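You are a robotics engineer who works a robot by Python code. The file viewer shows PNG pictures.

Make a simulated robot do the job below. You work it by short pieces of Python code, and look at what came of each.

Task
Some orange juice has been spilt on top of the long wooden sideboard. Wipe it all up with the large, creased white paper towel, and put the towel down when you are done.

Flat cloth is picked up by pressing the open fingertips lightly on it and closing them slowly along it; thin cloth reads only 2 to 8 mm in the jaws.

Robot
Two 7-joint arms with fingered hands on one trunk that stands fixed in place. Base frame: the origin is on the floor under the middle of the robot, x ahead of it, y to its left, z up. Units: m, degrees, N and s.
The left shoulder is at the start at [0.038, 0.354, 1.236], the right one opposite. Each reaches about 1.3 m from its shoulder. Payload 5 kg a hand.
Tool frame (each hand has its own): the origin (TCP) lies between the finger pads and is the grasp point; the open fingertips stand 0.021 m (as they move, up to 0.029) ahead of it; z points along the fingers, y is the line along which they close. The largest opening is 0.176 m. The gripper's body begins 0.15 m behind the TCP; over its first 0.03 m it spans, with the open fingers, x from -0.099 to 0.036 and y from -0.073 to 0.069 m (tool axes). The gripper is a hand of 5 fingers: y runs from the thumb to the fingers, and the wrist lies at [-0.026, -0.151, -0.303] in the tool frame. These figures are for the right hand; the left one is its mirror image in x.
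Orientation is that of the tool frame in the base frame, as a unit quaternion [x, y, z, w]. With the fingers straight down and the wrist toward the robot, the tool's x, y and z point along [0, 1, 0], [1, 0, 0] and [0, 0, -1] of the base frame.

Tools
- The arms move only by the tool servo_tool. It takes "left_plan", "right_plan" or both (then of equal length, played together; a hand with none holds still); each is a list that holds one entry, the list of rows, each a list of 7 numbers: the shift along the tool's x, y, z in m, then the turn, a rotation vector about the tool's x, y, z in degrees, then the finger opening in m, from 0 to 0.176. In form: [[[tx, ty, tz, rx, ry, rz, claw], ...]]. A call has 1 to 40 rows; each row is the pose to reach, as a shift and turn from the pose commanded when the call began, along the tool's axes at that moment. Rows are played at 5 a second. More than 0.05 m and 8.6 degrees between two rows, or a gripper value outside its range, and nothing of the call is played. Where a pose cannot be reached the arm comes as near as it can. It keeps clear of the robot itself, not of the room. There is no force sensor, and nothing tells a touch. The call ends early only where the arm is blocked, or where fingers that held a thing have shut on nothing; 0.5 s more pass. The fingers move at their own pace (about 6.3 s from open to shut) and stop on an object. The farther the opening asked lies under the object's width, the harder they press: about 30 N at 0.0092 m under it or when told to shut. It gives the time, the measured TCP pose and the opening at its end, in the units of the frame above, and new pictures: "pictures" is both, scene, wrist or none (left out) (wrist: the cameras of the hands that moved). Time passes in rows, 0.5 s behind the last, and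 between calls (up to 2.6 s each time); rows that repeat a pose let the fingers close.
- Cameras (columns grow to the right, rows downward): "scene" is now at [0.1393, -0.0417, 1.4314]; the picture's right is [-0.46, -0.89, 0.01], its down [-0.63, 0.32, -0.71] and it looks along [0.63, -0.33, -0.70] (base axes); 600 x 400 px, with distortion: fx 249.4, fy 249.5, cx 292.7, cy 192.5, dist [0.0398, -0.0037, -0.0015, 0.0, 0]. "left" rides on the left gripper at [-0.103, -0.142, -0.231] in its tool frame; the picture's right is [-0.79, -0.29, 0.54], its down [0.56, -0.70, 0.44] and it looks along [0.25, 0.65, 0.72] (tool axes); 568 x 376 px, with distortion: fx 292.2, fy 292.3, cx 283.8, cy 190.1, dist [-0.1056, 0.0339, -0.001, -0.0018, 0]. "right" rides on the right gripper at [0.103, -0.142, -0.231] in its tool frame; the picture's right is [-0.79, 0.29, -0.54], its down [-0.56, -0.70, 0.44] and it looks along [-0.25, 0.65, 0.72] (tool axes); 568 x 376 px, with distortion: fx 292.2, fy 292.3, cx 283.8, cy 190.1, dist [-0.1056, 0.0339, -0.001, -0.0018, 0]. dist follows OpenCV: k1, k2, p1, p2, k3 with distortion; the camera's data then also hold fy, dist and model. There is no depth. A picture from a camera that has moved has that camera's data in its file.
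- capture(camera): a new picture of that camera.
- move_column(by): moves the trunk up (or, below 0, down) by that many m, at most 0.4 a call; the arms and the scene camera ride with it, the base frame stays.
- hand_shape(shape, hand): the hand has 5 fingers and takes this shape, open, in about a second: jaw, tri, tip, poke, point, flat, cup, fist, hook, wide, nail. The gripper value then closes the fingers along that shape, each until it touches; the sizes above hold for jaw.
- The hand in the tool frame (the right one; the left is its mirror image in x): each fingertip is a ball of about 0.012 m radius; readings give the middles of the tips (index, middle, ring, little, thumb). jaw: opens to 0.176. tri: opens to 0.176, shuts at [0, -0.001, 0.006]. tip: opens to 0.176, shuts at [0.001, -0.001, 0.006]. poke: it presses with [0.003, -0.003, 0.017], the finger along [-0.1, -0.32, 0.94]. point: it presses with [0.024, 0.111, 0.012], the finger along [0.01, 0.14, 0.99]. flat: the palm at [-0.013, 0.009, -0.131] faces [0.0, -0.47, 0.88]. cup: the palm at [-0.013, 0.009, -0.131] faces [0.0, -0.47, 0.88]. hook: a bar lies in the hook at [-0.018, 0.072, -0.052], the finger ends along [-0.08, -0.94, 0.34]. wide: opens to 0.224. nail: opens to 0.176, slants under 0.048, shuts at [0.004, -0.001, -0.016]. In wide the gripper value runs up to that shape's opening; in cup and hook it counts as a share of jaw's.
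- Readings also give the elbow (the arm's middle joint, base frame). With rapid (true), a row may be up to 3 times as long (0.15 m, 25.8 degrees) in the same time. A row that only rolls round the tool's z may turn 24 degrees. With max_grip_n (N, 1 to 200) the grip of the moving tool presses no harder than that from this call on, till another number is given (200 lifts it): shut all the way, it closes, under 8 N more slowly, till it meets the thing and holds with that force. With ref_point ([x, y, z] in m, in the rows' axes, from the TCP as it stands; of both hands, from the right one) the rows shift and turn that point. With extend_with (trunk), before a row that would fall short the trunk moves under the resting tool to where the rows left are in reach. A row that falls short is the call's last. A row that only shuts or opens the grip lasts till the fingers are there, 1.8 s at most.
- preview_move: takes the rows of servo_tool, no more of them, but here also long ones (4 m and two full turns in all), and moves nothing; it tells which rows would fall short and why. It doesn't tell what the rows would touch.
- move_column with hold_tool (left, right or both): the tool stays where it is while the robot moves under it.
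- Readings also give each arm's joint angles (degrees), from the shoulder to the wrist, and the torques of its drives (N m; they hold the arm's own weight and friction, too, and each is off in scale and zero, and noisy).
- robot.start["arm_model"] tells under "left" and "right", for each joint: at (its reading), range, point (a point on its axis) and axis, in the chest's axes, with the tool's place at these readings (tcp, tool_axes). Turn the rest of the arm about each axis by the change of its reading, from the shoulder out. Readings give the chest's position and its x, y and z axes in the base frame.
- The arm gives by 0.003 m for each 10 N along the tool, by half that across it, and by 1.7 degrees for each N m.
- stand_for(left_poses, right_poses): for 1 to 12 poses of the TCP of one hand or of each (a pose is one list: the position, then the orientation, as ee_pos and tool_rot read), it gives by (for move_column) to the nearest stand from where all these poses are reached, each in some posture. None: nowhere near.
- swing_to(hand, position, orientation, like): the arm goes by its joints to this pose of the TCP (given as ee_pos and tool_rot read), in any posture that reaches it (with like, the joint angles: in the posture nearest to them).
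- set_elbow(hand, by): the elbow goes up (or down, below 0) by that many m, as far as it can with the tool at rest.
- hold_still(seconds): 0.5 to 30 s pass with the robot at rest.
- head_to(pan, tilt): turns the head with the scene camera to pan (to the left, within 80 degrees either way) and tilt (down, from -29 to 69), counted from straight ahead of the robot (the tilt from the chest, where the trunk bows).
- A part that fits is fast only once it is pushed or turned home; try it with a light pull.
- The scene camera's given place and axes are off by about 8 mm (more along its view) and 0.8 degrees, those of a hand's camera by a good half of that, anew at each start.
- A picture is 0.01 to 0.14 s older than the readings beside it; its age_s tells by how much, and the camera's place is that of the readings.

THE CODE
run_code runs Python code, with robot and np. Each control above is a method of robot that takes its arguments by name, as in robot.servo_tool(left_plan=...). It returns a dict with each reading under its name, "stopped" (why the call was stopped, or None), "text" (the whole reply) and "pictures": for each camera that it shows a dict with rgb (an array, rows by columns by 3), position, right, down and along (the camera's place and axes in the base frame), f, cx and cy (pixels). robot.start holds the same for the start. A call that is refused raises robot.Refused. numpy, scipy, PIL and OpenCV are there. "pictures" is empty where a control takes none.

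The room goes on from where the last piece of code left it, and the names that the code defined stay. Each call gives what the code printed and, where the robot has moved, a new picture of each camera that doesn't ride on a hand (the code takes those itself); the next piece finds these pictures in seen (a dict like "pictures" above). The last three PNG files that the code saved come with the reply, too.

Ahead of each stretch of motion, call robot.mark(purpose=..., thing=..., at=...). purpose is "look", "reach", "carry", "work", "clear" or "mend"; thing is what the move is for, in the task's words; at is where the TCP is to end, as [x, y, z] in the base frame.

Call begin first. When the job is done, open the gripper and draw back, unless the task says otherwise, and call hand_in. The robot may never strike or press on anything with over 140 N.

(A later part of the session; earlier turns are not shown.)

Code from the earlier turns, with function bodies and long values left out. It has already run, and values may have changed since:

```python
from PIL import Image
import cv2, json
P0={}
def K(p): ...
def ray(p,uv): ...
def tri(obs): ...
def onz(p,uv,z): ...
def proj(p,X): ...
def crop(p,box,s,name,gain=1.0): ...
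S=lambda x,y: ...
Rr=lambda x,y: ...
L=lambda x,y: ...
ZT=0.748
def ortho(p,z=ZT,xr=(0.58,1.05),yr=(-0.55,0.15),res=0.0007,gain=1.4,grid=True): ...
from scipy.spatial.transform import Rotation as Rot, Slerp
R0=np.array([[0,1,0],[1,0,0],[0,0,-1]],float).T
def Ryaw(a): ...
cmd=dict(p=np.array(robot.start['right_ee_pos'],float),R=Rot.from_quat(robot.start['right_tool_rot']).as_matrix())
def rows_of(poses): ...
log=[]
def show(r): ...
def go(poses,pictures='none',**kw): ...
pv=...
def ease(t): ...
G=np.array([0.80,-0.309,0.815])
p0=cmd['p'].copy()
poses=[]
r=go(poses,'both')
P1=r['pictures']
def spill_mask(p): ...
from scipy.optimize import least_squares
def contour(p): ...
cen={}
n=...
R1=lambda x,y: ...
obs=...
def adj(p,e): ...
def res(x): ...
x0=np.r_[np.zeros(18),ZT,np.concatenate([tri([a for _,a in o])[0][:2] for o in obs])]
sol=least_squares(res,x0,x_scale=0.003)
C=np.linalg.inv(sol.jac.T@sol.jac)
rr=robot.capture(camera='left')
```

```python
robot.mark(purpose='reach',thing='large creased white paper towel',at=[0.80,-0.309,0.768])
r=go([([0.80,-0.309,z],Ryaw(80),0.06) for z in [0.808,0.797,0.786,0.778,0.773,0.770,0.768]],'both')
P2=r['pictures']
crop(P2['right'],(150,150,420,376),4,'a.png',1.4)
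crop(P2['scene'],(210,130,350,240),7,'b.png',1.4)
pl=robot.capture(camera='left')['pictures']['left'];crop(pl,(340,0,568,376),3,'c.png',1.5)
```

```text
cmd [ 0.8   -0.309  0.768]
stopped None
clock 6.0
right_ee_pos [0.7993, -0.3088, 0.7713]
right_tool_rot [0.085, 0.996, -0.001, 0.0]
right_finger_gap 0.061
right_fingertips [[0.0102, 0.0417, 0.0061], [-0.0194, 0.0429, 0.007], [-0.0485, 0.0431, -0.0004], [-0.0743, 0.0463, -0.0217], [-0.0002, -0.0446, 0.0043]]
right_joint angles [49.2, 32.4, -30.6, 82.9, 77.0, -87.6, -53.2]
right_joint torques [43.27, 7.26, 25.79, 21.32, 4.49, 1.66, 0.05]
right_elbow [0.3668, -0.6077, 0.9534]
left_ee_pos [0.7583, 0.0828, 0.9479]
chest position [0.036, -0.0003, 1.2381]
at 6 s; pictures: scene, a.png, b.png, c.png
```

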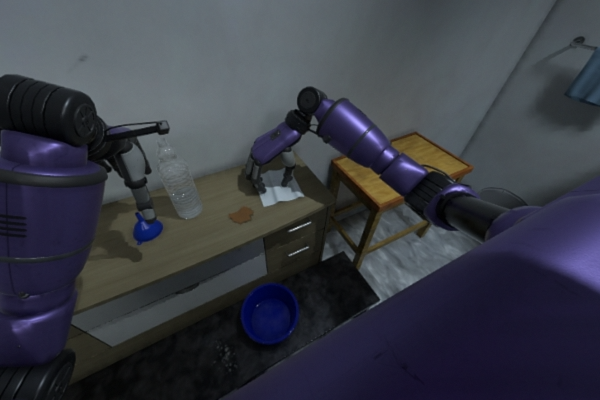

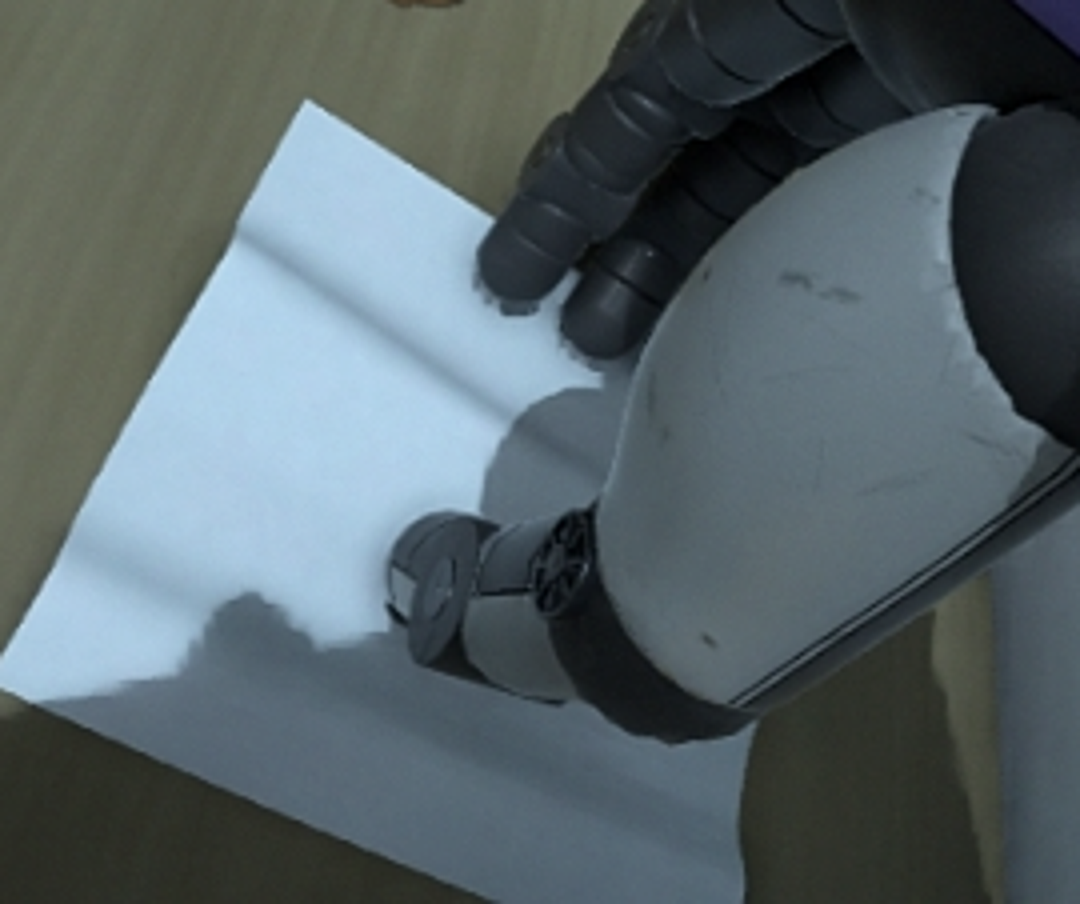

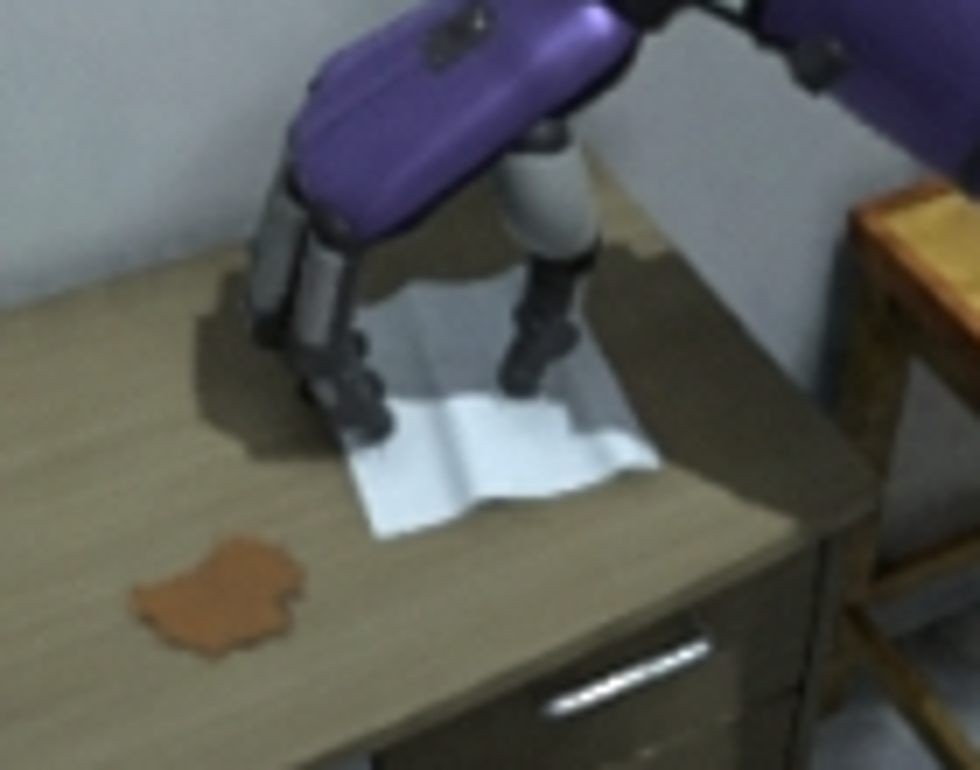

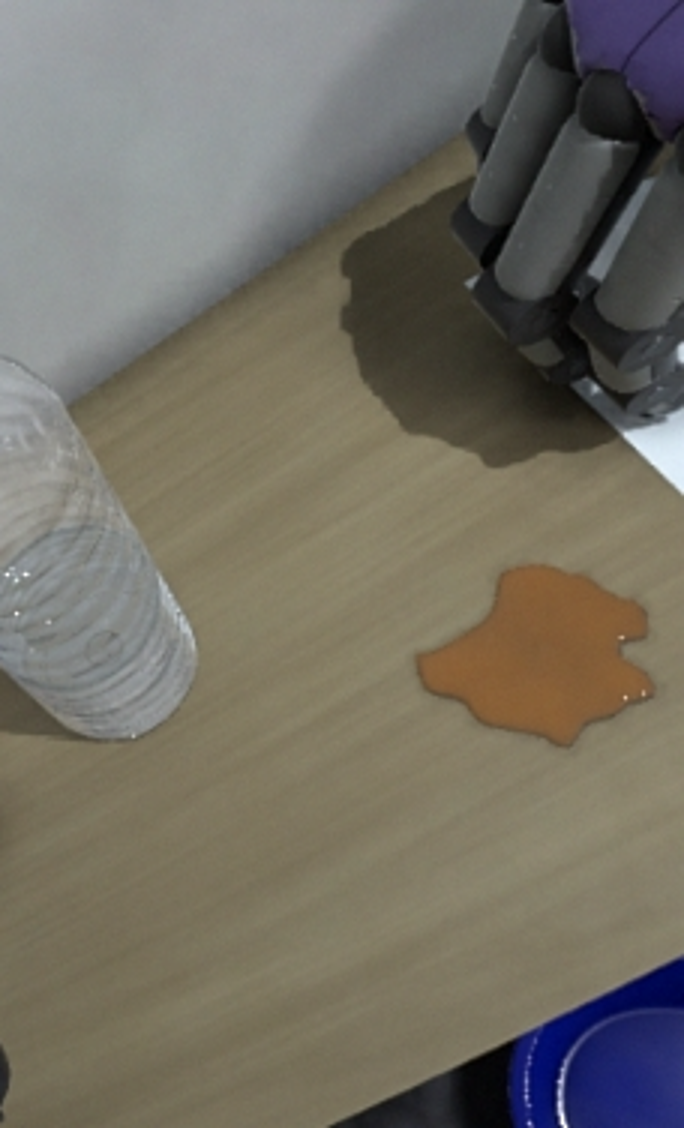

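```python
robot.mark(purpose='reach',thing='large creased white paper towel',at=[0.80,-0.309,0.769])
r=go([([0.80,-0.309,0.7685],Ryaw(80),g) for g in list(np.linspace(0.055,0,12))+[0]],'both')
P3=r['pictures']
crop(P3['right'],(130,150,420,376),4,'a.png',1.2)
crop(P3['scene'],(210,130,350,240),7,'b.png',1.3)
```

```text
cmd [ 0.8    -0.309   0.7685]
stopped None
clock 9.4
right_ee_pos [0.8005, -0.3094, 0.7719]
right_tool_rot [0.085, 0.996, -0.001, -0.001]
right_finger_gap 0.0105
right_fingertips [[0.0093, 0.0173, 0.0054], [-0.0185, 0.0103, 0.0032], [-0.0479, 0.0139, 0.0001], [-0.0741, 0.0185, -0.0213], [0.002, -0.005, 0.0015]]
right_joint angles [49.2, 32.3, -30.6, 82.8, 77.1, -87.8, -53.3]
right_joint torques [43.88, 6.3, 25.9, 20.98, 4.58, 1.99, -0.17]
right_elbow [0.3672, -0.6037, 0.9536]
left_ee_pos [0.7583, 0.0828, 0.9479]
chest position [0.036, -0.0003, 1.238]
at 10 s; pictures: scene, a.png, b.png
```

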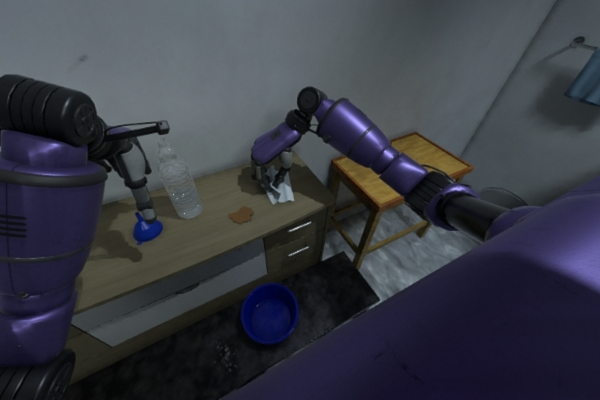

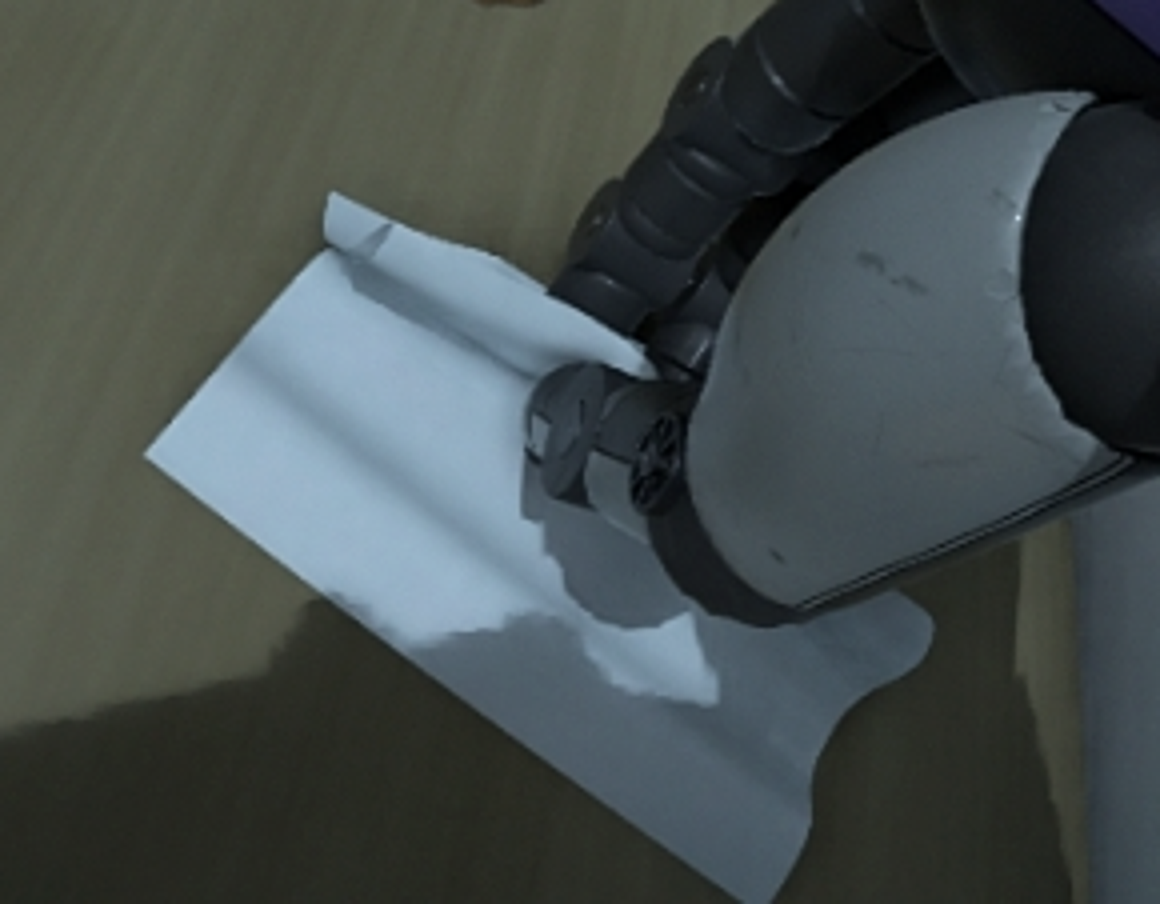

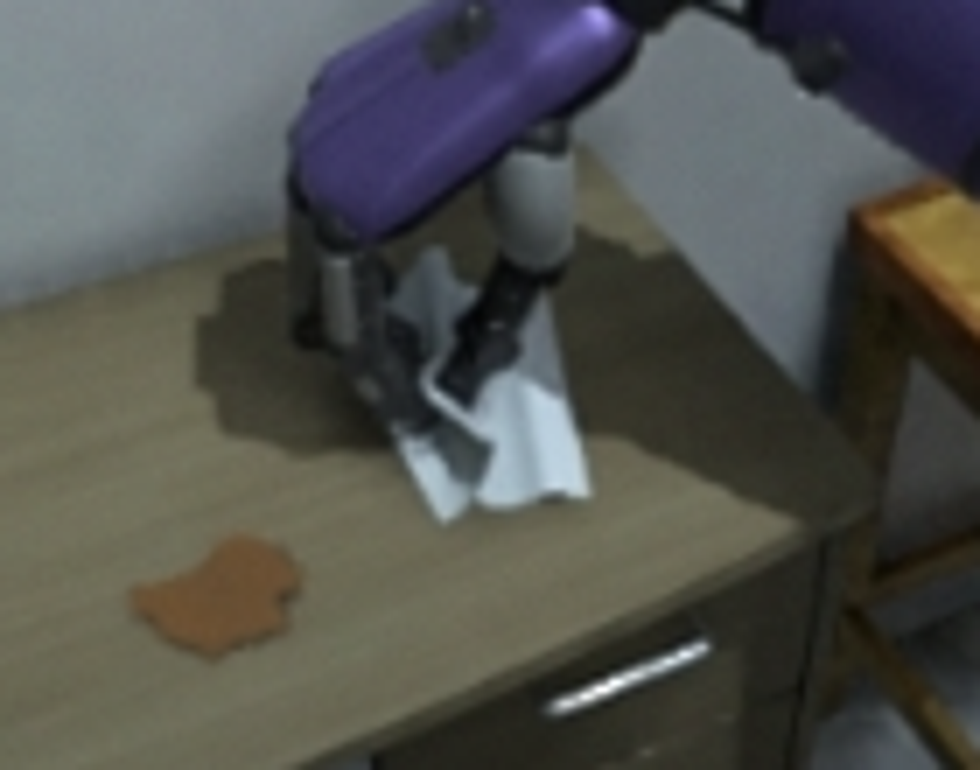

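```python
T=np.array([0.735,-0.165,0.805])
robot.mark(purpose='carry',thing='large creased white paper towel',at=list(map(float,T)))
p0=cmd['p'].copy()
poses=[([0.80,-0.309,0.776],Ryaw(80),0),([0.80,-0.309,0.787],Ryaw(80),0)]
n=15
for i in range(1,n+1):
    t=i/n;e=ease(t);p=p0+(T-p0)*e
    p[2]=np.interp(t,[0,0.07,0.14,0.25,0.75,1],[0.787,0.799,0.809,0.817,0.817,0.805])
    poses.append((p,Ryaw(80*(1-e)),0))
r=go(poses,'both')
P4=r['pictures']
def views(P):
    crop(P['right'],(100,100,440,376),3,'a.png',1.3)
    crop(P['scene'],(170,130,340,250),6,'b.png',1.3)
    pl=robot.capture(camera='left')['pictures']['left'];P['left']=pl;crop(pl,(300,76,568,376),3,'c.png',1.5)
views(P4)
```

```text
cmd [ 0.735 -0.165  0.805]
stopped None
clock 14.1
right_ee_pos [0.7318, -0.1635, 0.8042]
right_tool_rot [0.707, 0.707, 0.001, 0.001]
right_finger_gap 0.0017
right_fingertips [[0.0118, 0.0167, 0.0081], [-0.0192, 0.0094, 0.0048], [-0.0485, 0.009, 0.0003], [-0.0751, 0.0118, -0.0211], [0.0018, -0.0046, 0.0021]]
right_joint angles [39.1, 19.6, -38.6, 117.1, 13.3, -101.8, 43.6]
right_joint torques [39.92, -2.11, 23.25, 23.94, -5.83, 2.74, -0.01]
right_elbow [0.3351, -0.5015, 0.8609]
left_ee_pos [0.7584, 0.0829, 0.9478]
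chest position [0.0361, -0.0002, 1.2379]
at 14 s; pictures: scene, a.png, b.png, c.png
```

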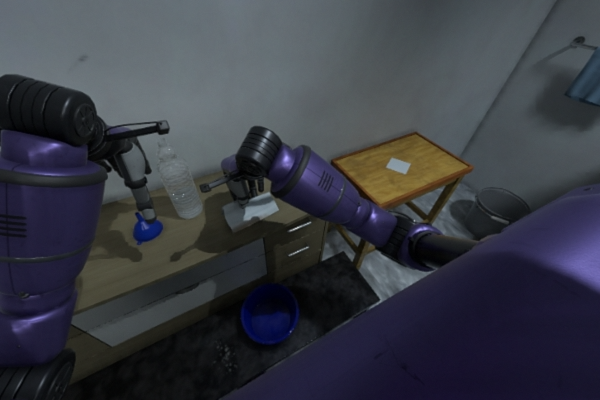

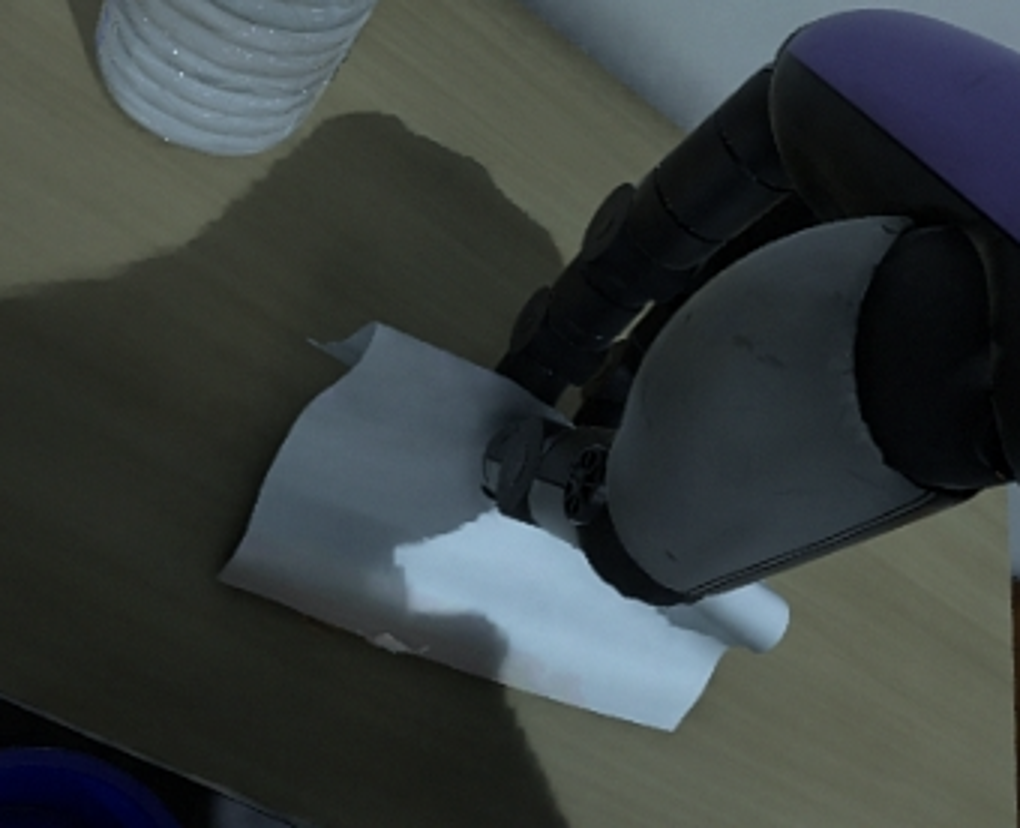

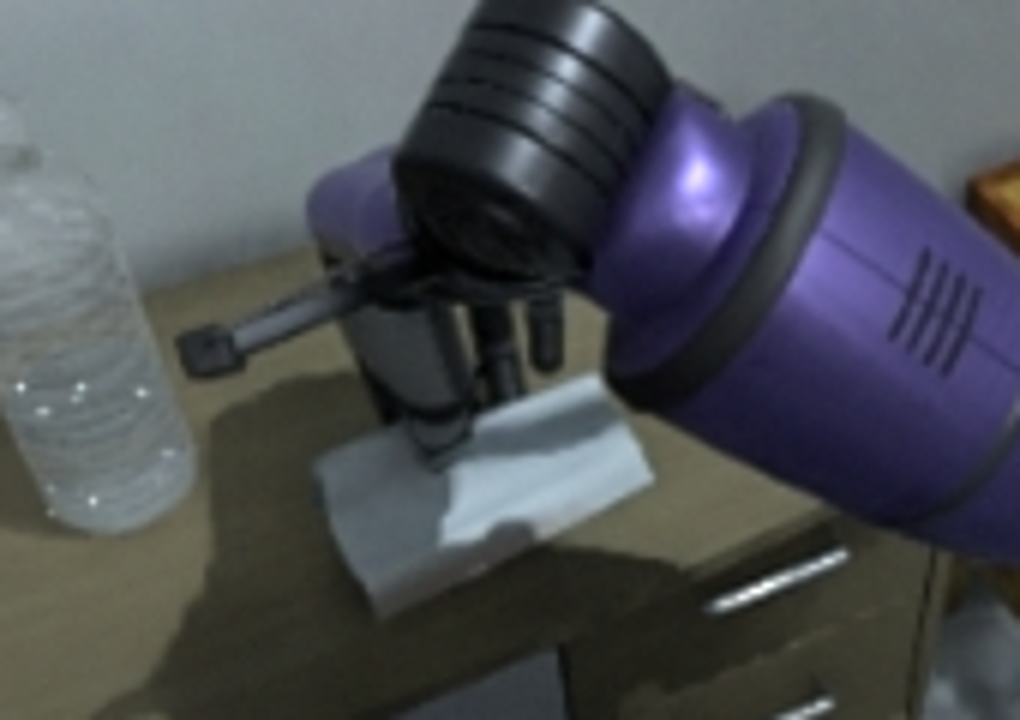

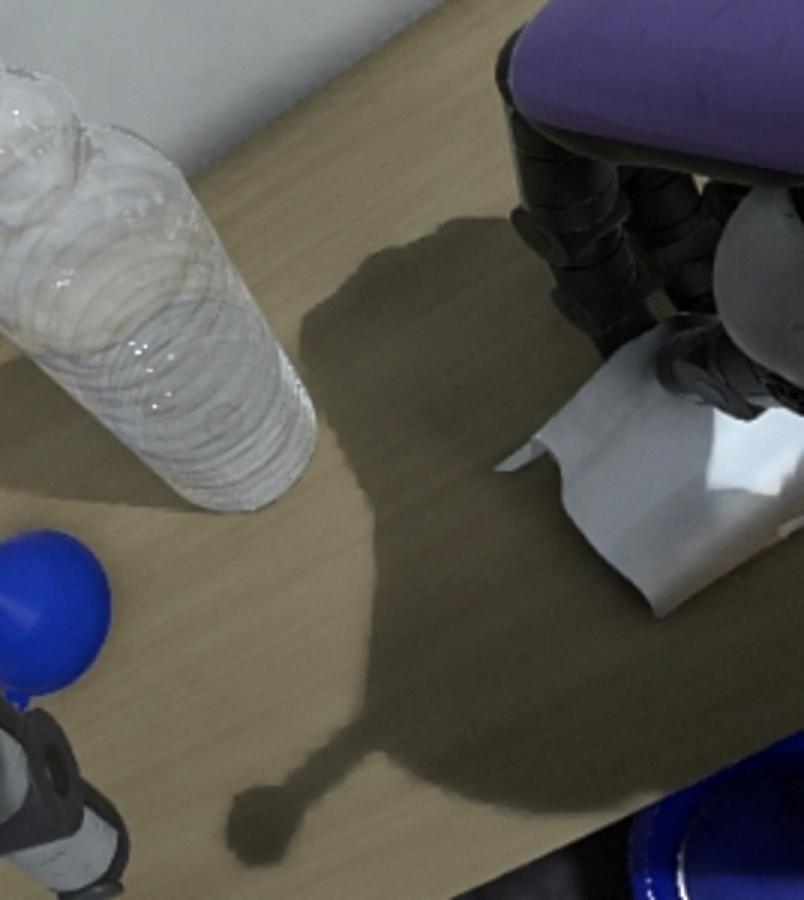

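```python
robot.mark(purpose='work',thing='spilt orange juice',at=[0.772,-0.152,0.771])
pts=[[0.738,-0.164,0.801],[0.743,-0.162,0.795],[0.749,-0.160,0.788],[0.755,-0.157,0.782],[0.761,-0.155,0.777],[0.766,-0.153,0.774],[0.770,-0.152,0.772],[0.772,-0.152,0.771]]
r=go([(p,Ryaw(0),0) for p in pts],'both')
P5=r['pictures'];views(P5)
```

```text
cmd [ 0.772 -0.152  0.771]
stopped None
clock 16.2
right_ee_pos [0.7695, -0.1521, 0.7718]
right_tool_rot [0.707, 0.707, 0.0, 0.0]
right_finger_gap 0.0017
right_fingertips [[0.0118, 0.0167, 0.0081], [-0.0192, 0.0094, 0.0048], [-0.0485, 0.009, 0.0003], [-0.0751, 0.0118, -0.0211], [0.0027, -0.0043, 0.0017]]
right_joint angles [39.7, 17.9, -39.4, 110.1, 12.3, -96.5, 42.5]
right_joint torques [40.71, -3.21, 22.85, 25.52, -5.95, 2.74, 0.14]
right_elbow [0.3431, -0.4856, 0.8573]
left_ee_pos [0.7585, 0.0828, 0.9477]
chest position [0.0362, -0.0003, 1.2379]
at 16 s; pictures: scene, a.png, b.png, c.png
```

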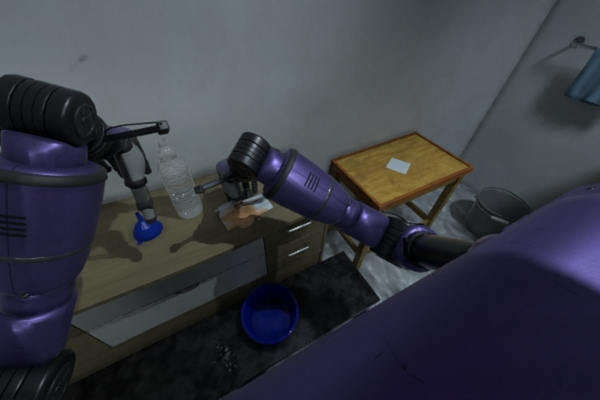

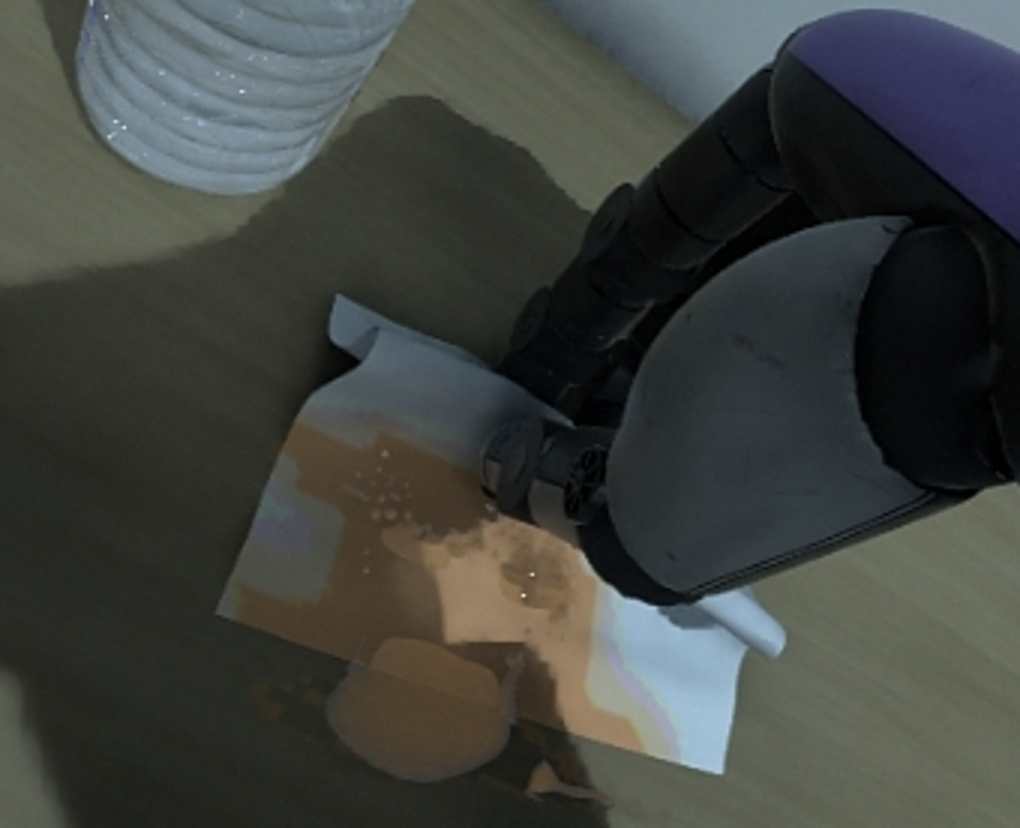

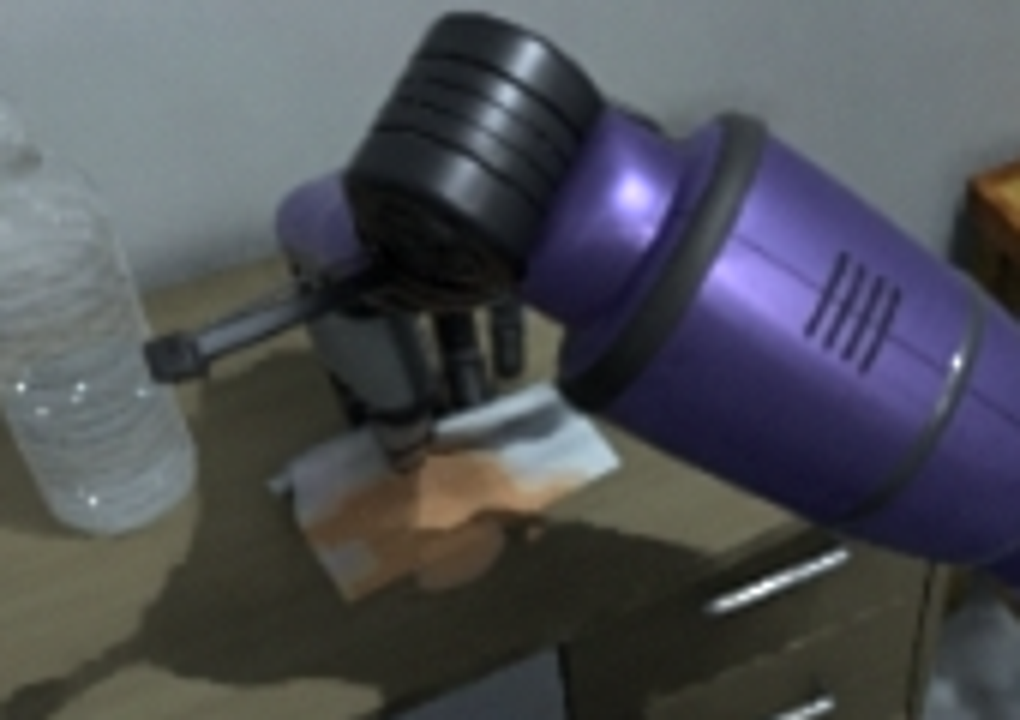

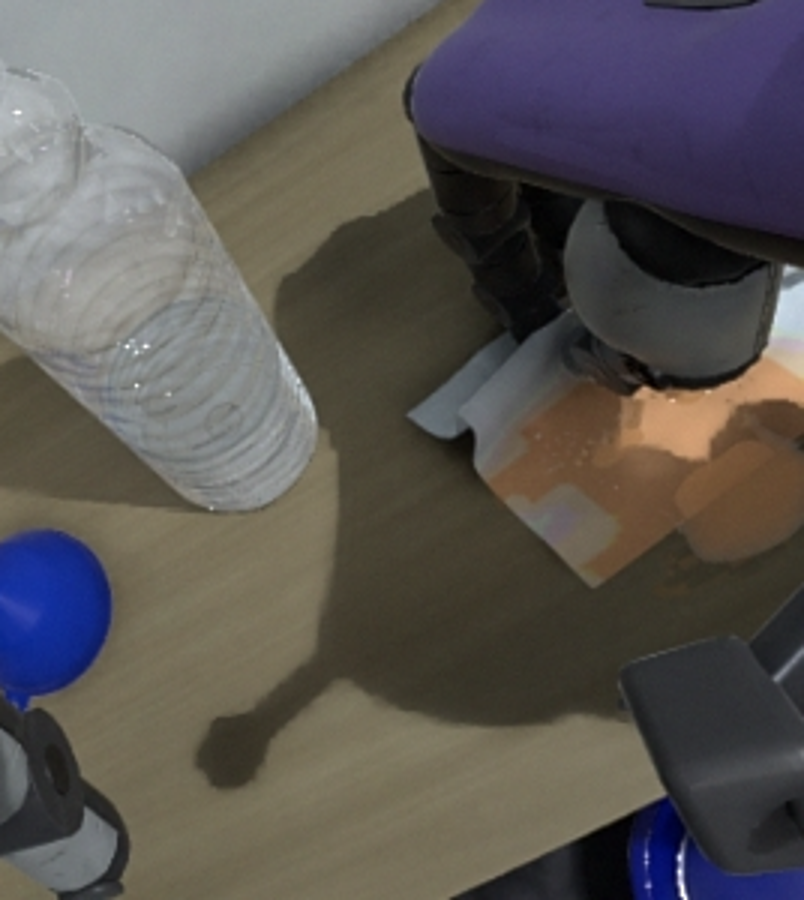

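```python
def omap(P,cams=('right','left','scene'),gain=2.0,grid=True,**kw):
    for c,n in zip(cams,'abc'):
        Image.fromarray(ortho(P[c],z=0.750,xr=(0.60,0.87),yr=(-0.33,0.02),res=0.00033,gain=gain,grid=grid)).save(n+'.png')
def capall():
    return {c:robot.capture(camera=c)['pictures'][c] for c in ['right','left','scene']}
P5b=capall();omap(P5b)
```

```text
at 16 s; pictures: a.png, b.png, c.png
```

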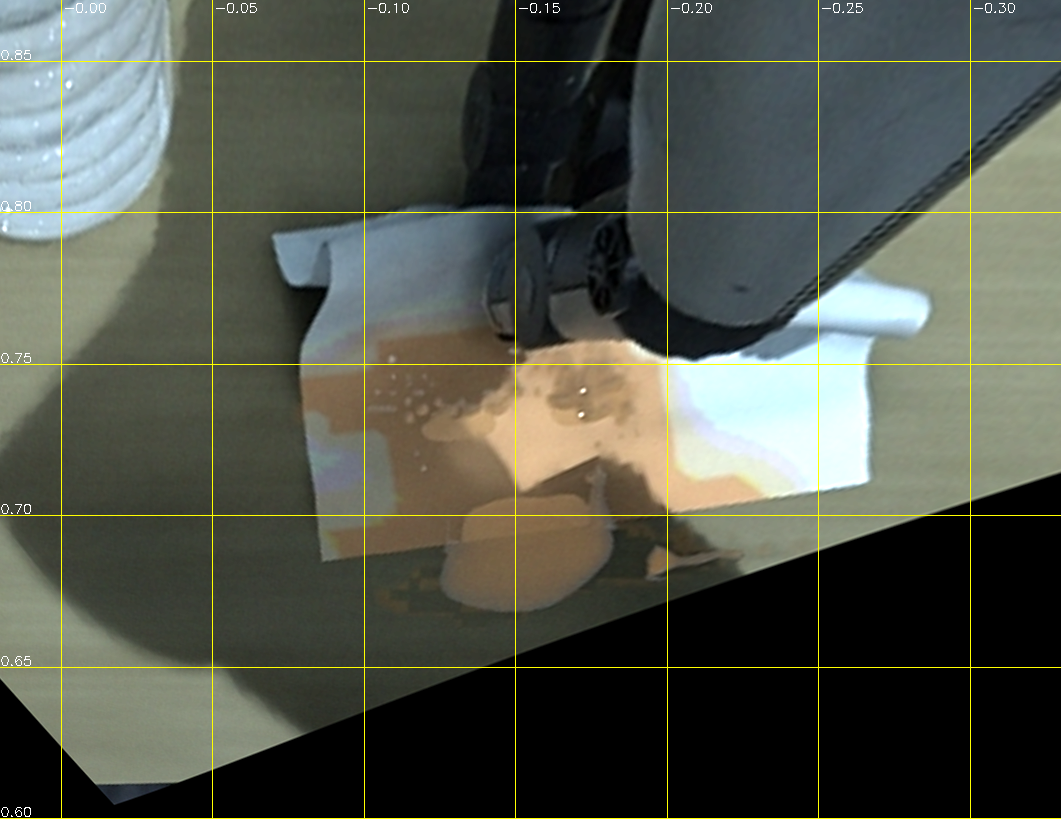

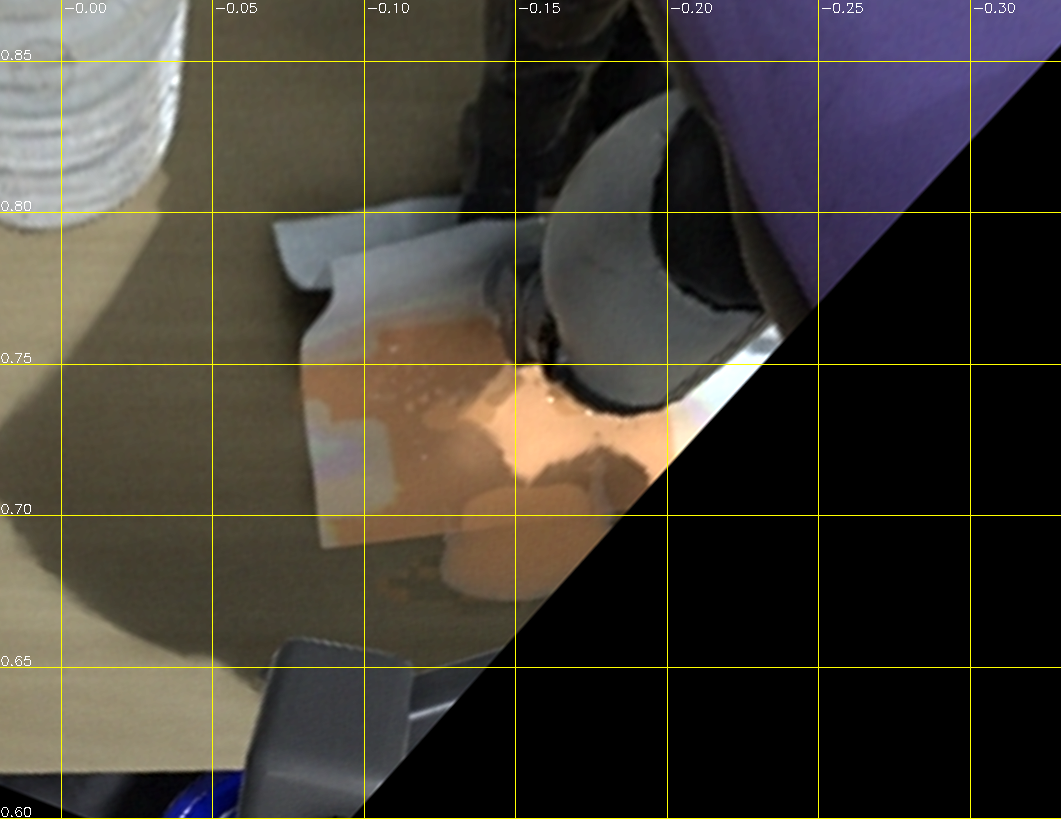

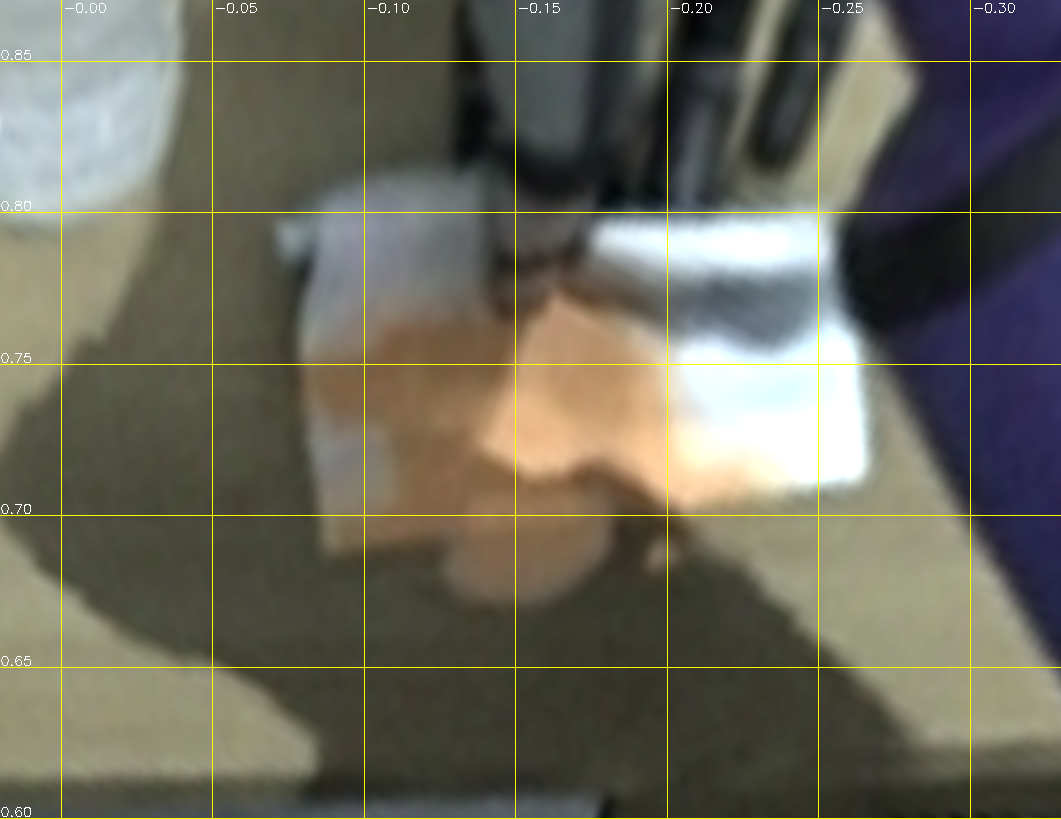

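```python
robot.mark(purpose='work',thing='spilt orange juice',at=[0.772,-0.152,0.771])
r=robot.hold_still(seconds=4);show(r)
P6=capall();omap(P6,cams=('right','left'),gain=1.8)
```

```text
stopped None
clock 20.2
right_ee_pos [0.7695, -0.1519, 0.7718]
right_tool_rot [0.707, 0.707, 0.0, 0.0]
right_finger_gap 0.0017
right_fingertips [[0.0118, 0.0167, 0.0081], [-0.0192, 0.0094, 0.0048], [-0.0485, 0.009, 0.0003], [-0.0751, 0.0118, -0.0211], [0.0027, -0.0043, 0.0017]]
right_joint angles [39.6, 17.9, -39.4, 110.1, 12.2, -96.5, 42.6]
right_joint torques [40.27, -2.63, 23.0, 26.15, -5.82, 2.82, 0.08]
right_elbow [0.3431, -0.4856, 0.8573]
left_ee_pos [0.7585, 0.0828, 0.9477]
chest position [0.0363, -0.0003, 1.2379]
at 20 s; pictures: scene, a.png, b.png
```

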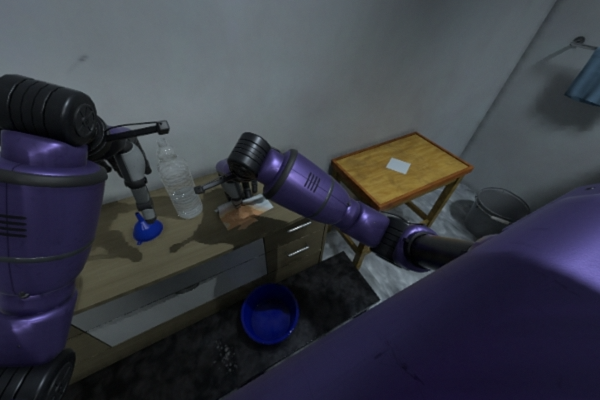

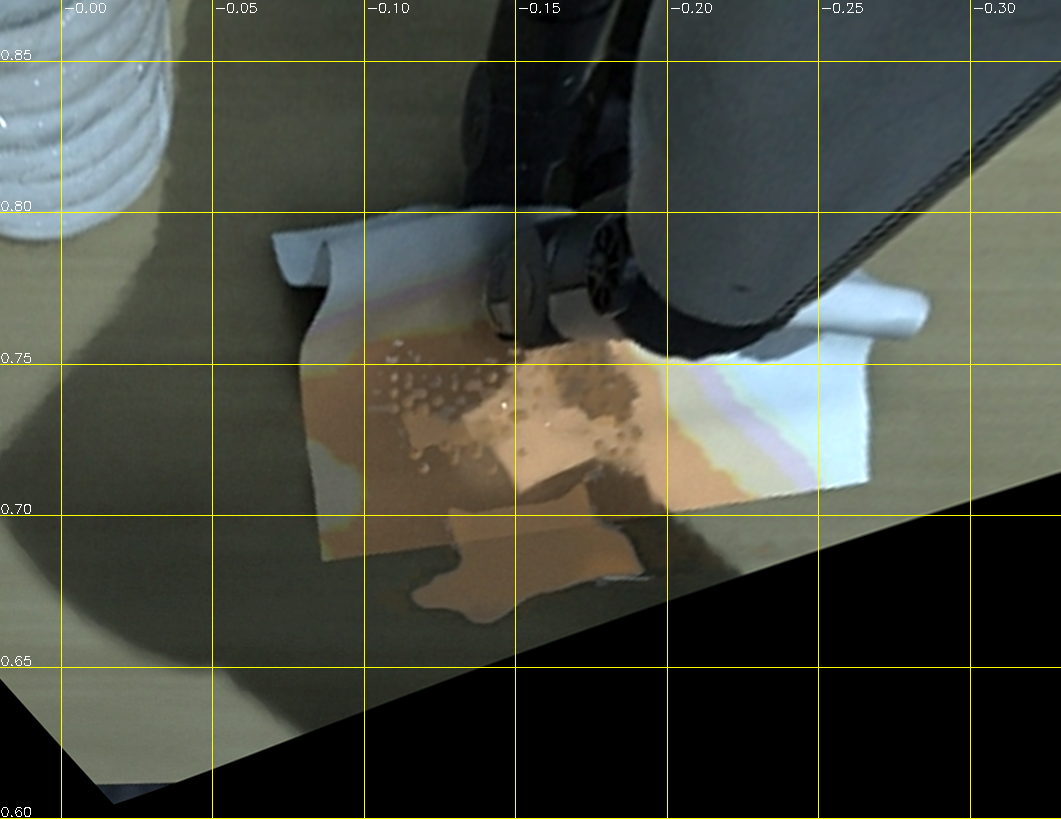

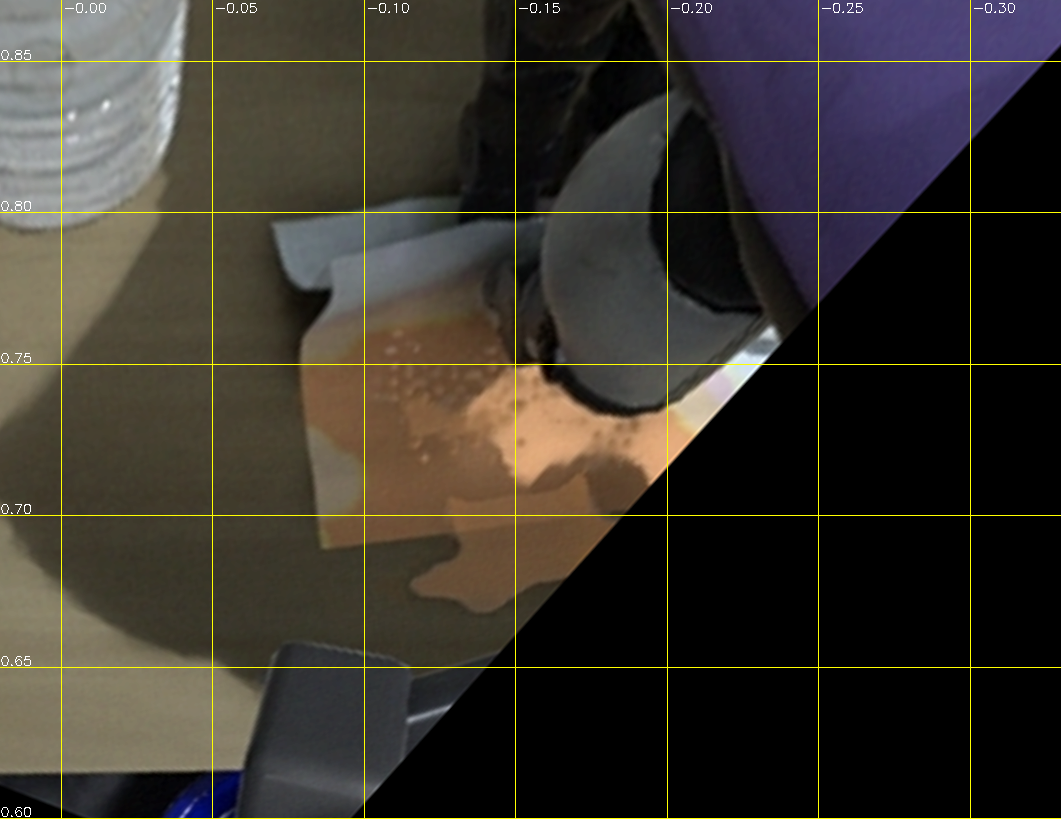

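```python
robot.mark(purpose='work',thing='spilt orange juice',at=[0.772,-0.152,0.771])
r=robot.hold_still(seconds=15);print(r['clock'])
P7=capall();omap(P7,cams=('right','left'),gain=1.6)
crop(P7['right'],(150,176,400,376),4,'c.png',1.5)
```

```text
35.2
at 35 s; pictures: scene, a.png, b.png, c.png
```

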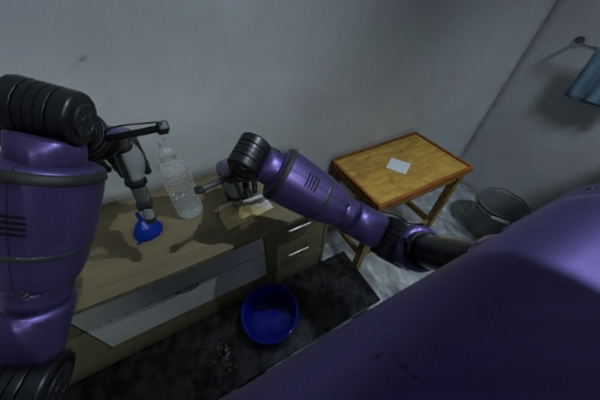

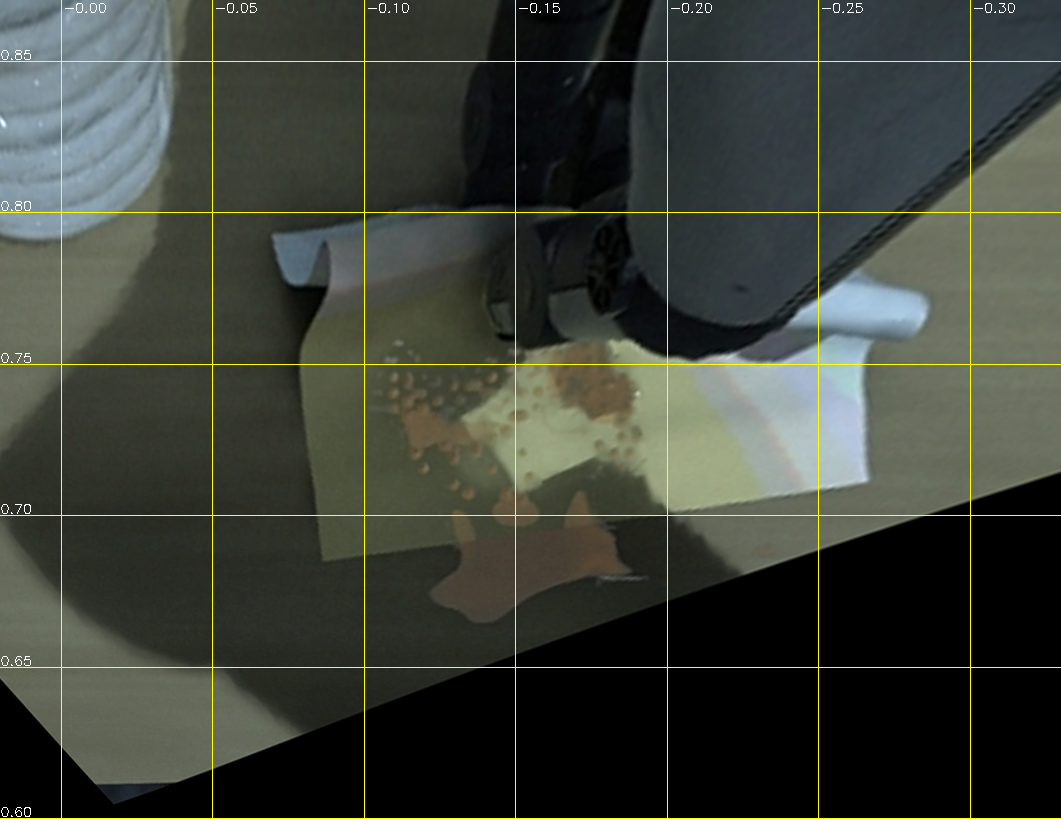

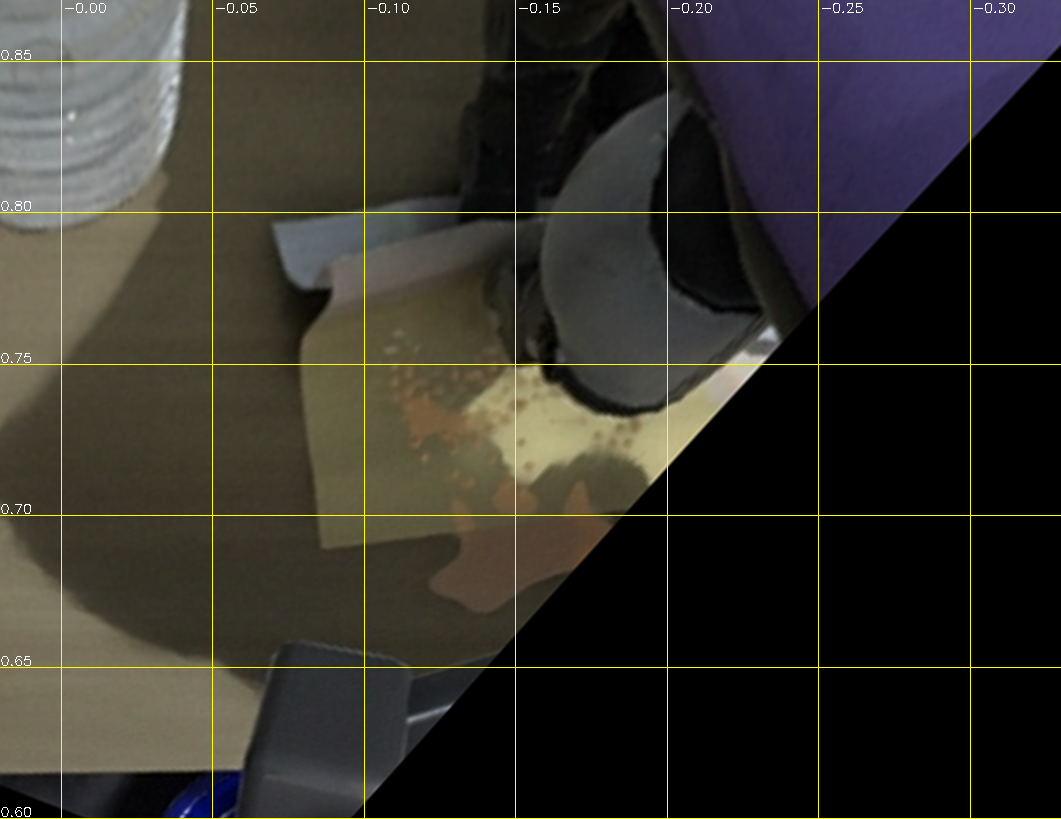

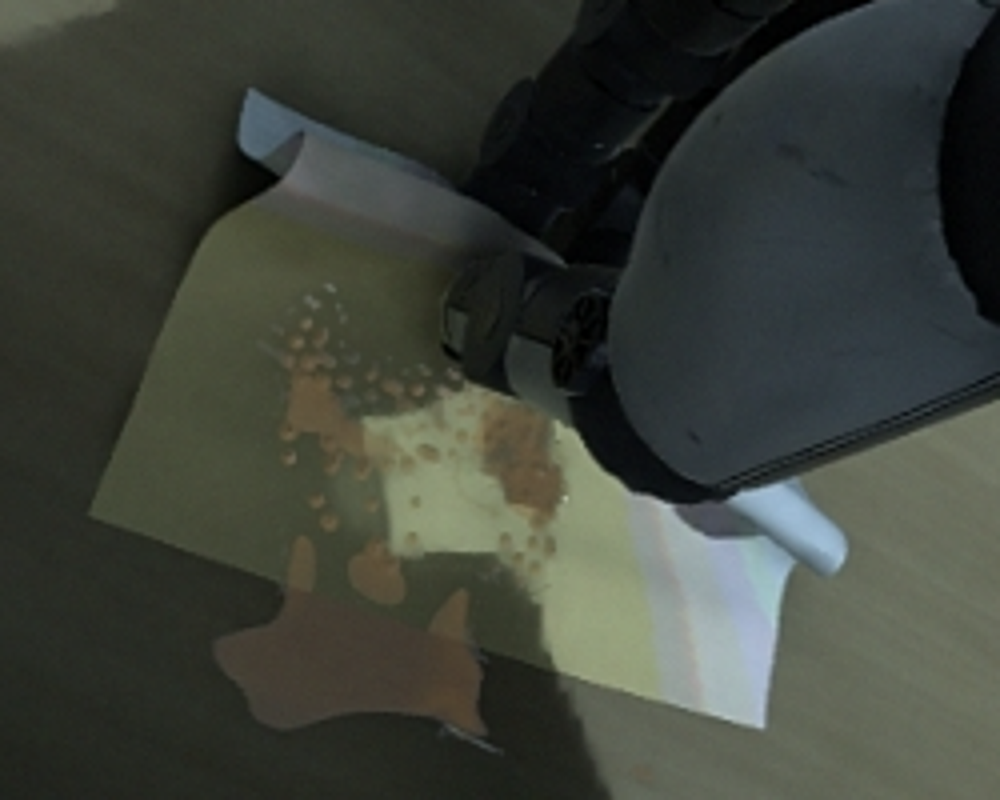

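```python
from scipy.interpolate import PchipInterpolator
def path(keys,g=0):
    # keys: (row, x, y, z, yaw); starts from the commanded pose
    yaw0=np.degrees(np.arctan2(cmd['R'][1,1],cmd['R'][0,1]))
    k=np.array([[-1,*cmd['p'],yaw0],[0,*cmd['p'],yaw0]]+[list(a) for a in keys]+[[keys[-1][0]+1,*keys[-1][1:]]],float)
    f=PchipInterpolator(k[:,0],k[:,1:])
    return [(f(i)[:3],Ryaw(f(i)[3]),g) for i in range(1,int(keys[-1][0])+1)]
robot.mark(purpose='work',thing='spilt orange juice',at=[0.755,-0.155,0.7705])
r=go(path([(4,0.771,-0.168,0.7705,0),(13,0.762,-0.122,0.7705,0),(20,0.755,-0.155,0.7705,0)]))
P8=capall();omap(P8,cams=('right','left'),gain=1.8)
crop(P8['right'],(150,176,400,376),4,'c.png',1.6)
```

```text
cmd [ 0.755  -0.155   0.7705]
stopped None
clock 39.5
right_ee_pos [0.7515, -0.1534, 0.7717]
right_tool_rot [0.706, 0.708, 0.002, 0.0]
right_finger_gap 0.0017
right_fingertips [[0.0118, 0.0167, 0.0081], [-0.0192, 0.0094, 0.0048], [-0.0485, 0.009, 0.0003], [-0.0751, 0.0118, -0.0211], [0.0027, -0.0043, 0.0017]]
right_joint angles [38.2, 18.7, -39.5, 112.8, 11.9, -97.3, 43.3]
right_joint torques [38.5, -2.15, 22.07, 24.06, -5.73, 2.19, -0.16]
right_elbow [0.3311, -0.4914, 0.8529]
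left_ee_pos [0.7585, 0.0828, 0.9477]
chest position [0.0362, -0.0003, 1.2379]
at 40 s; pictures: scene, a.png, b.png, c.png
```

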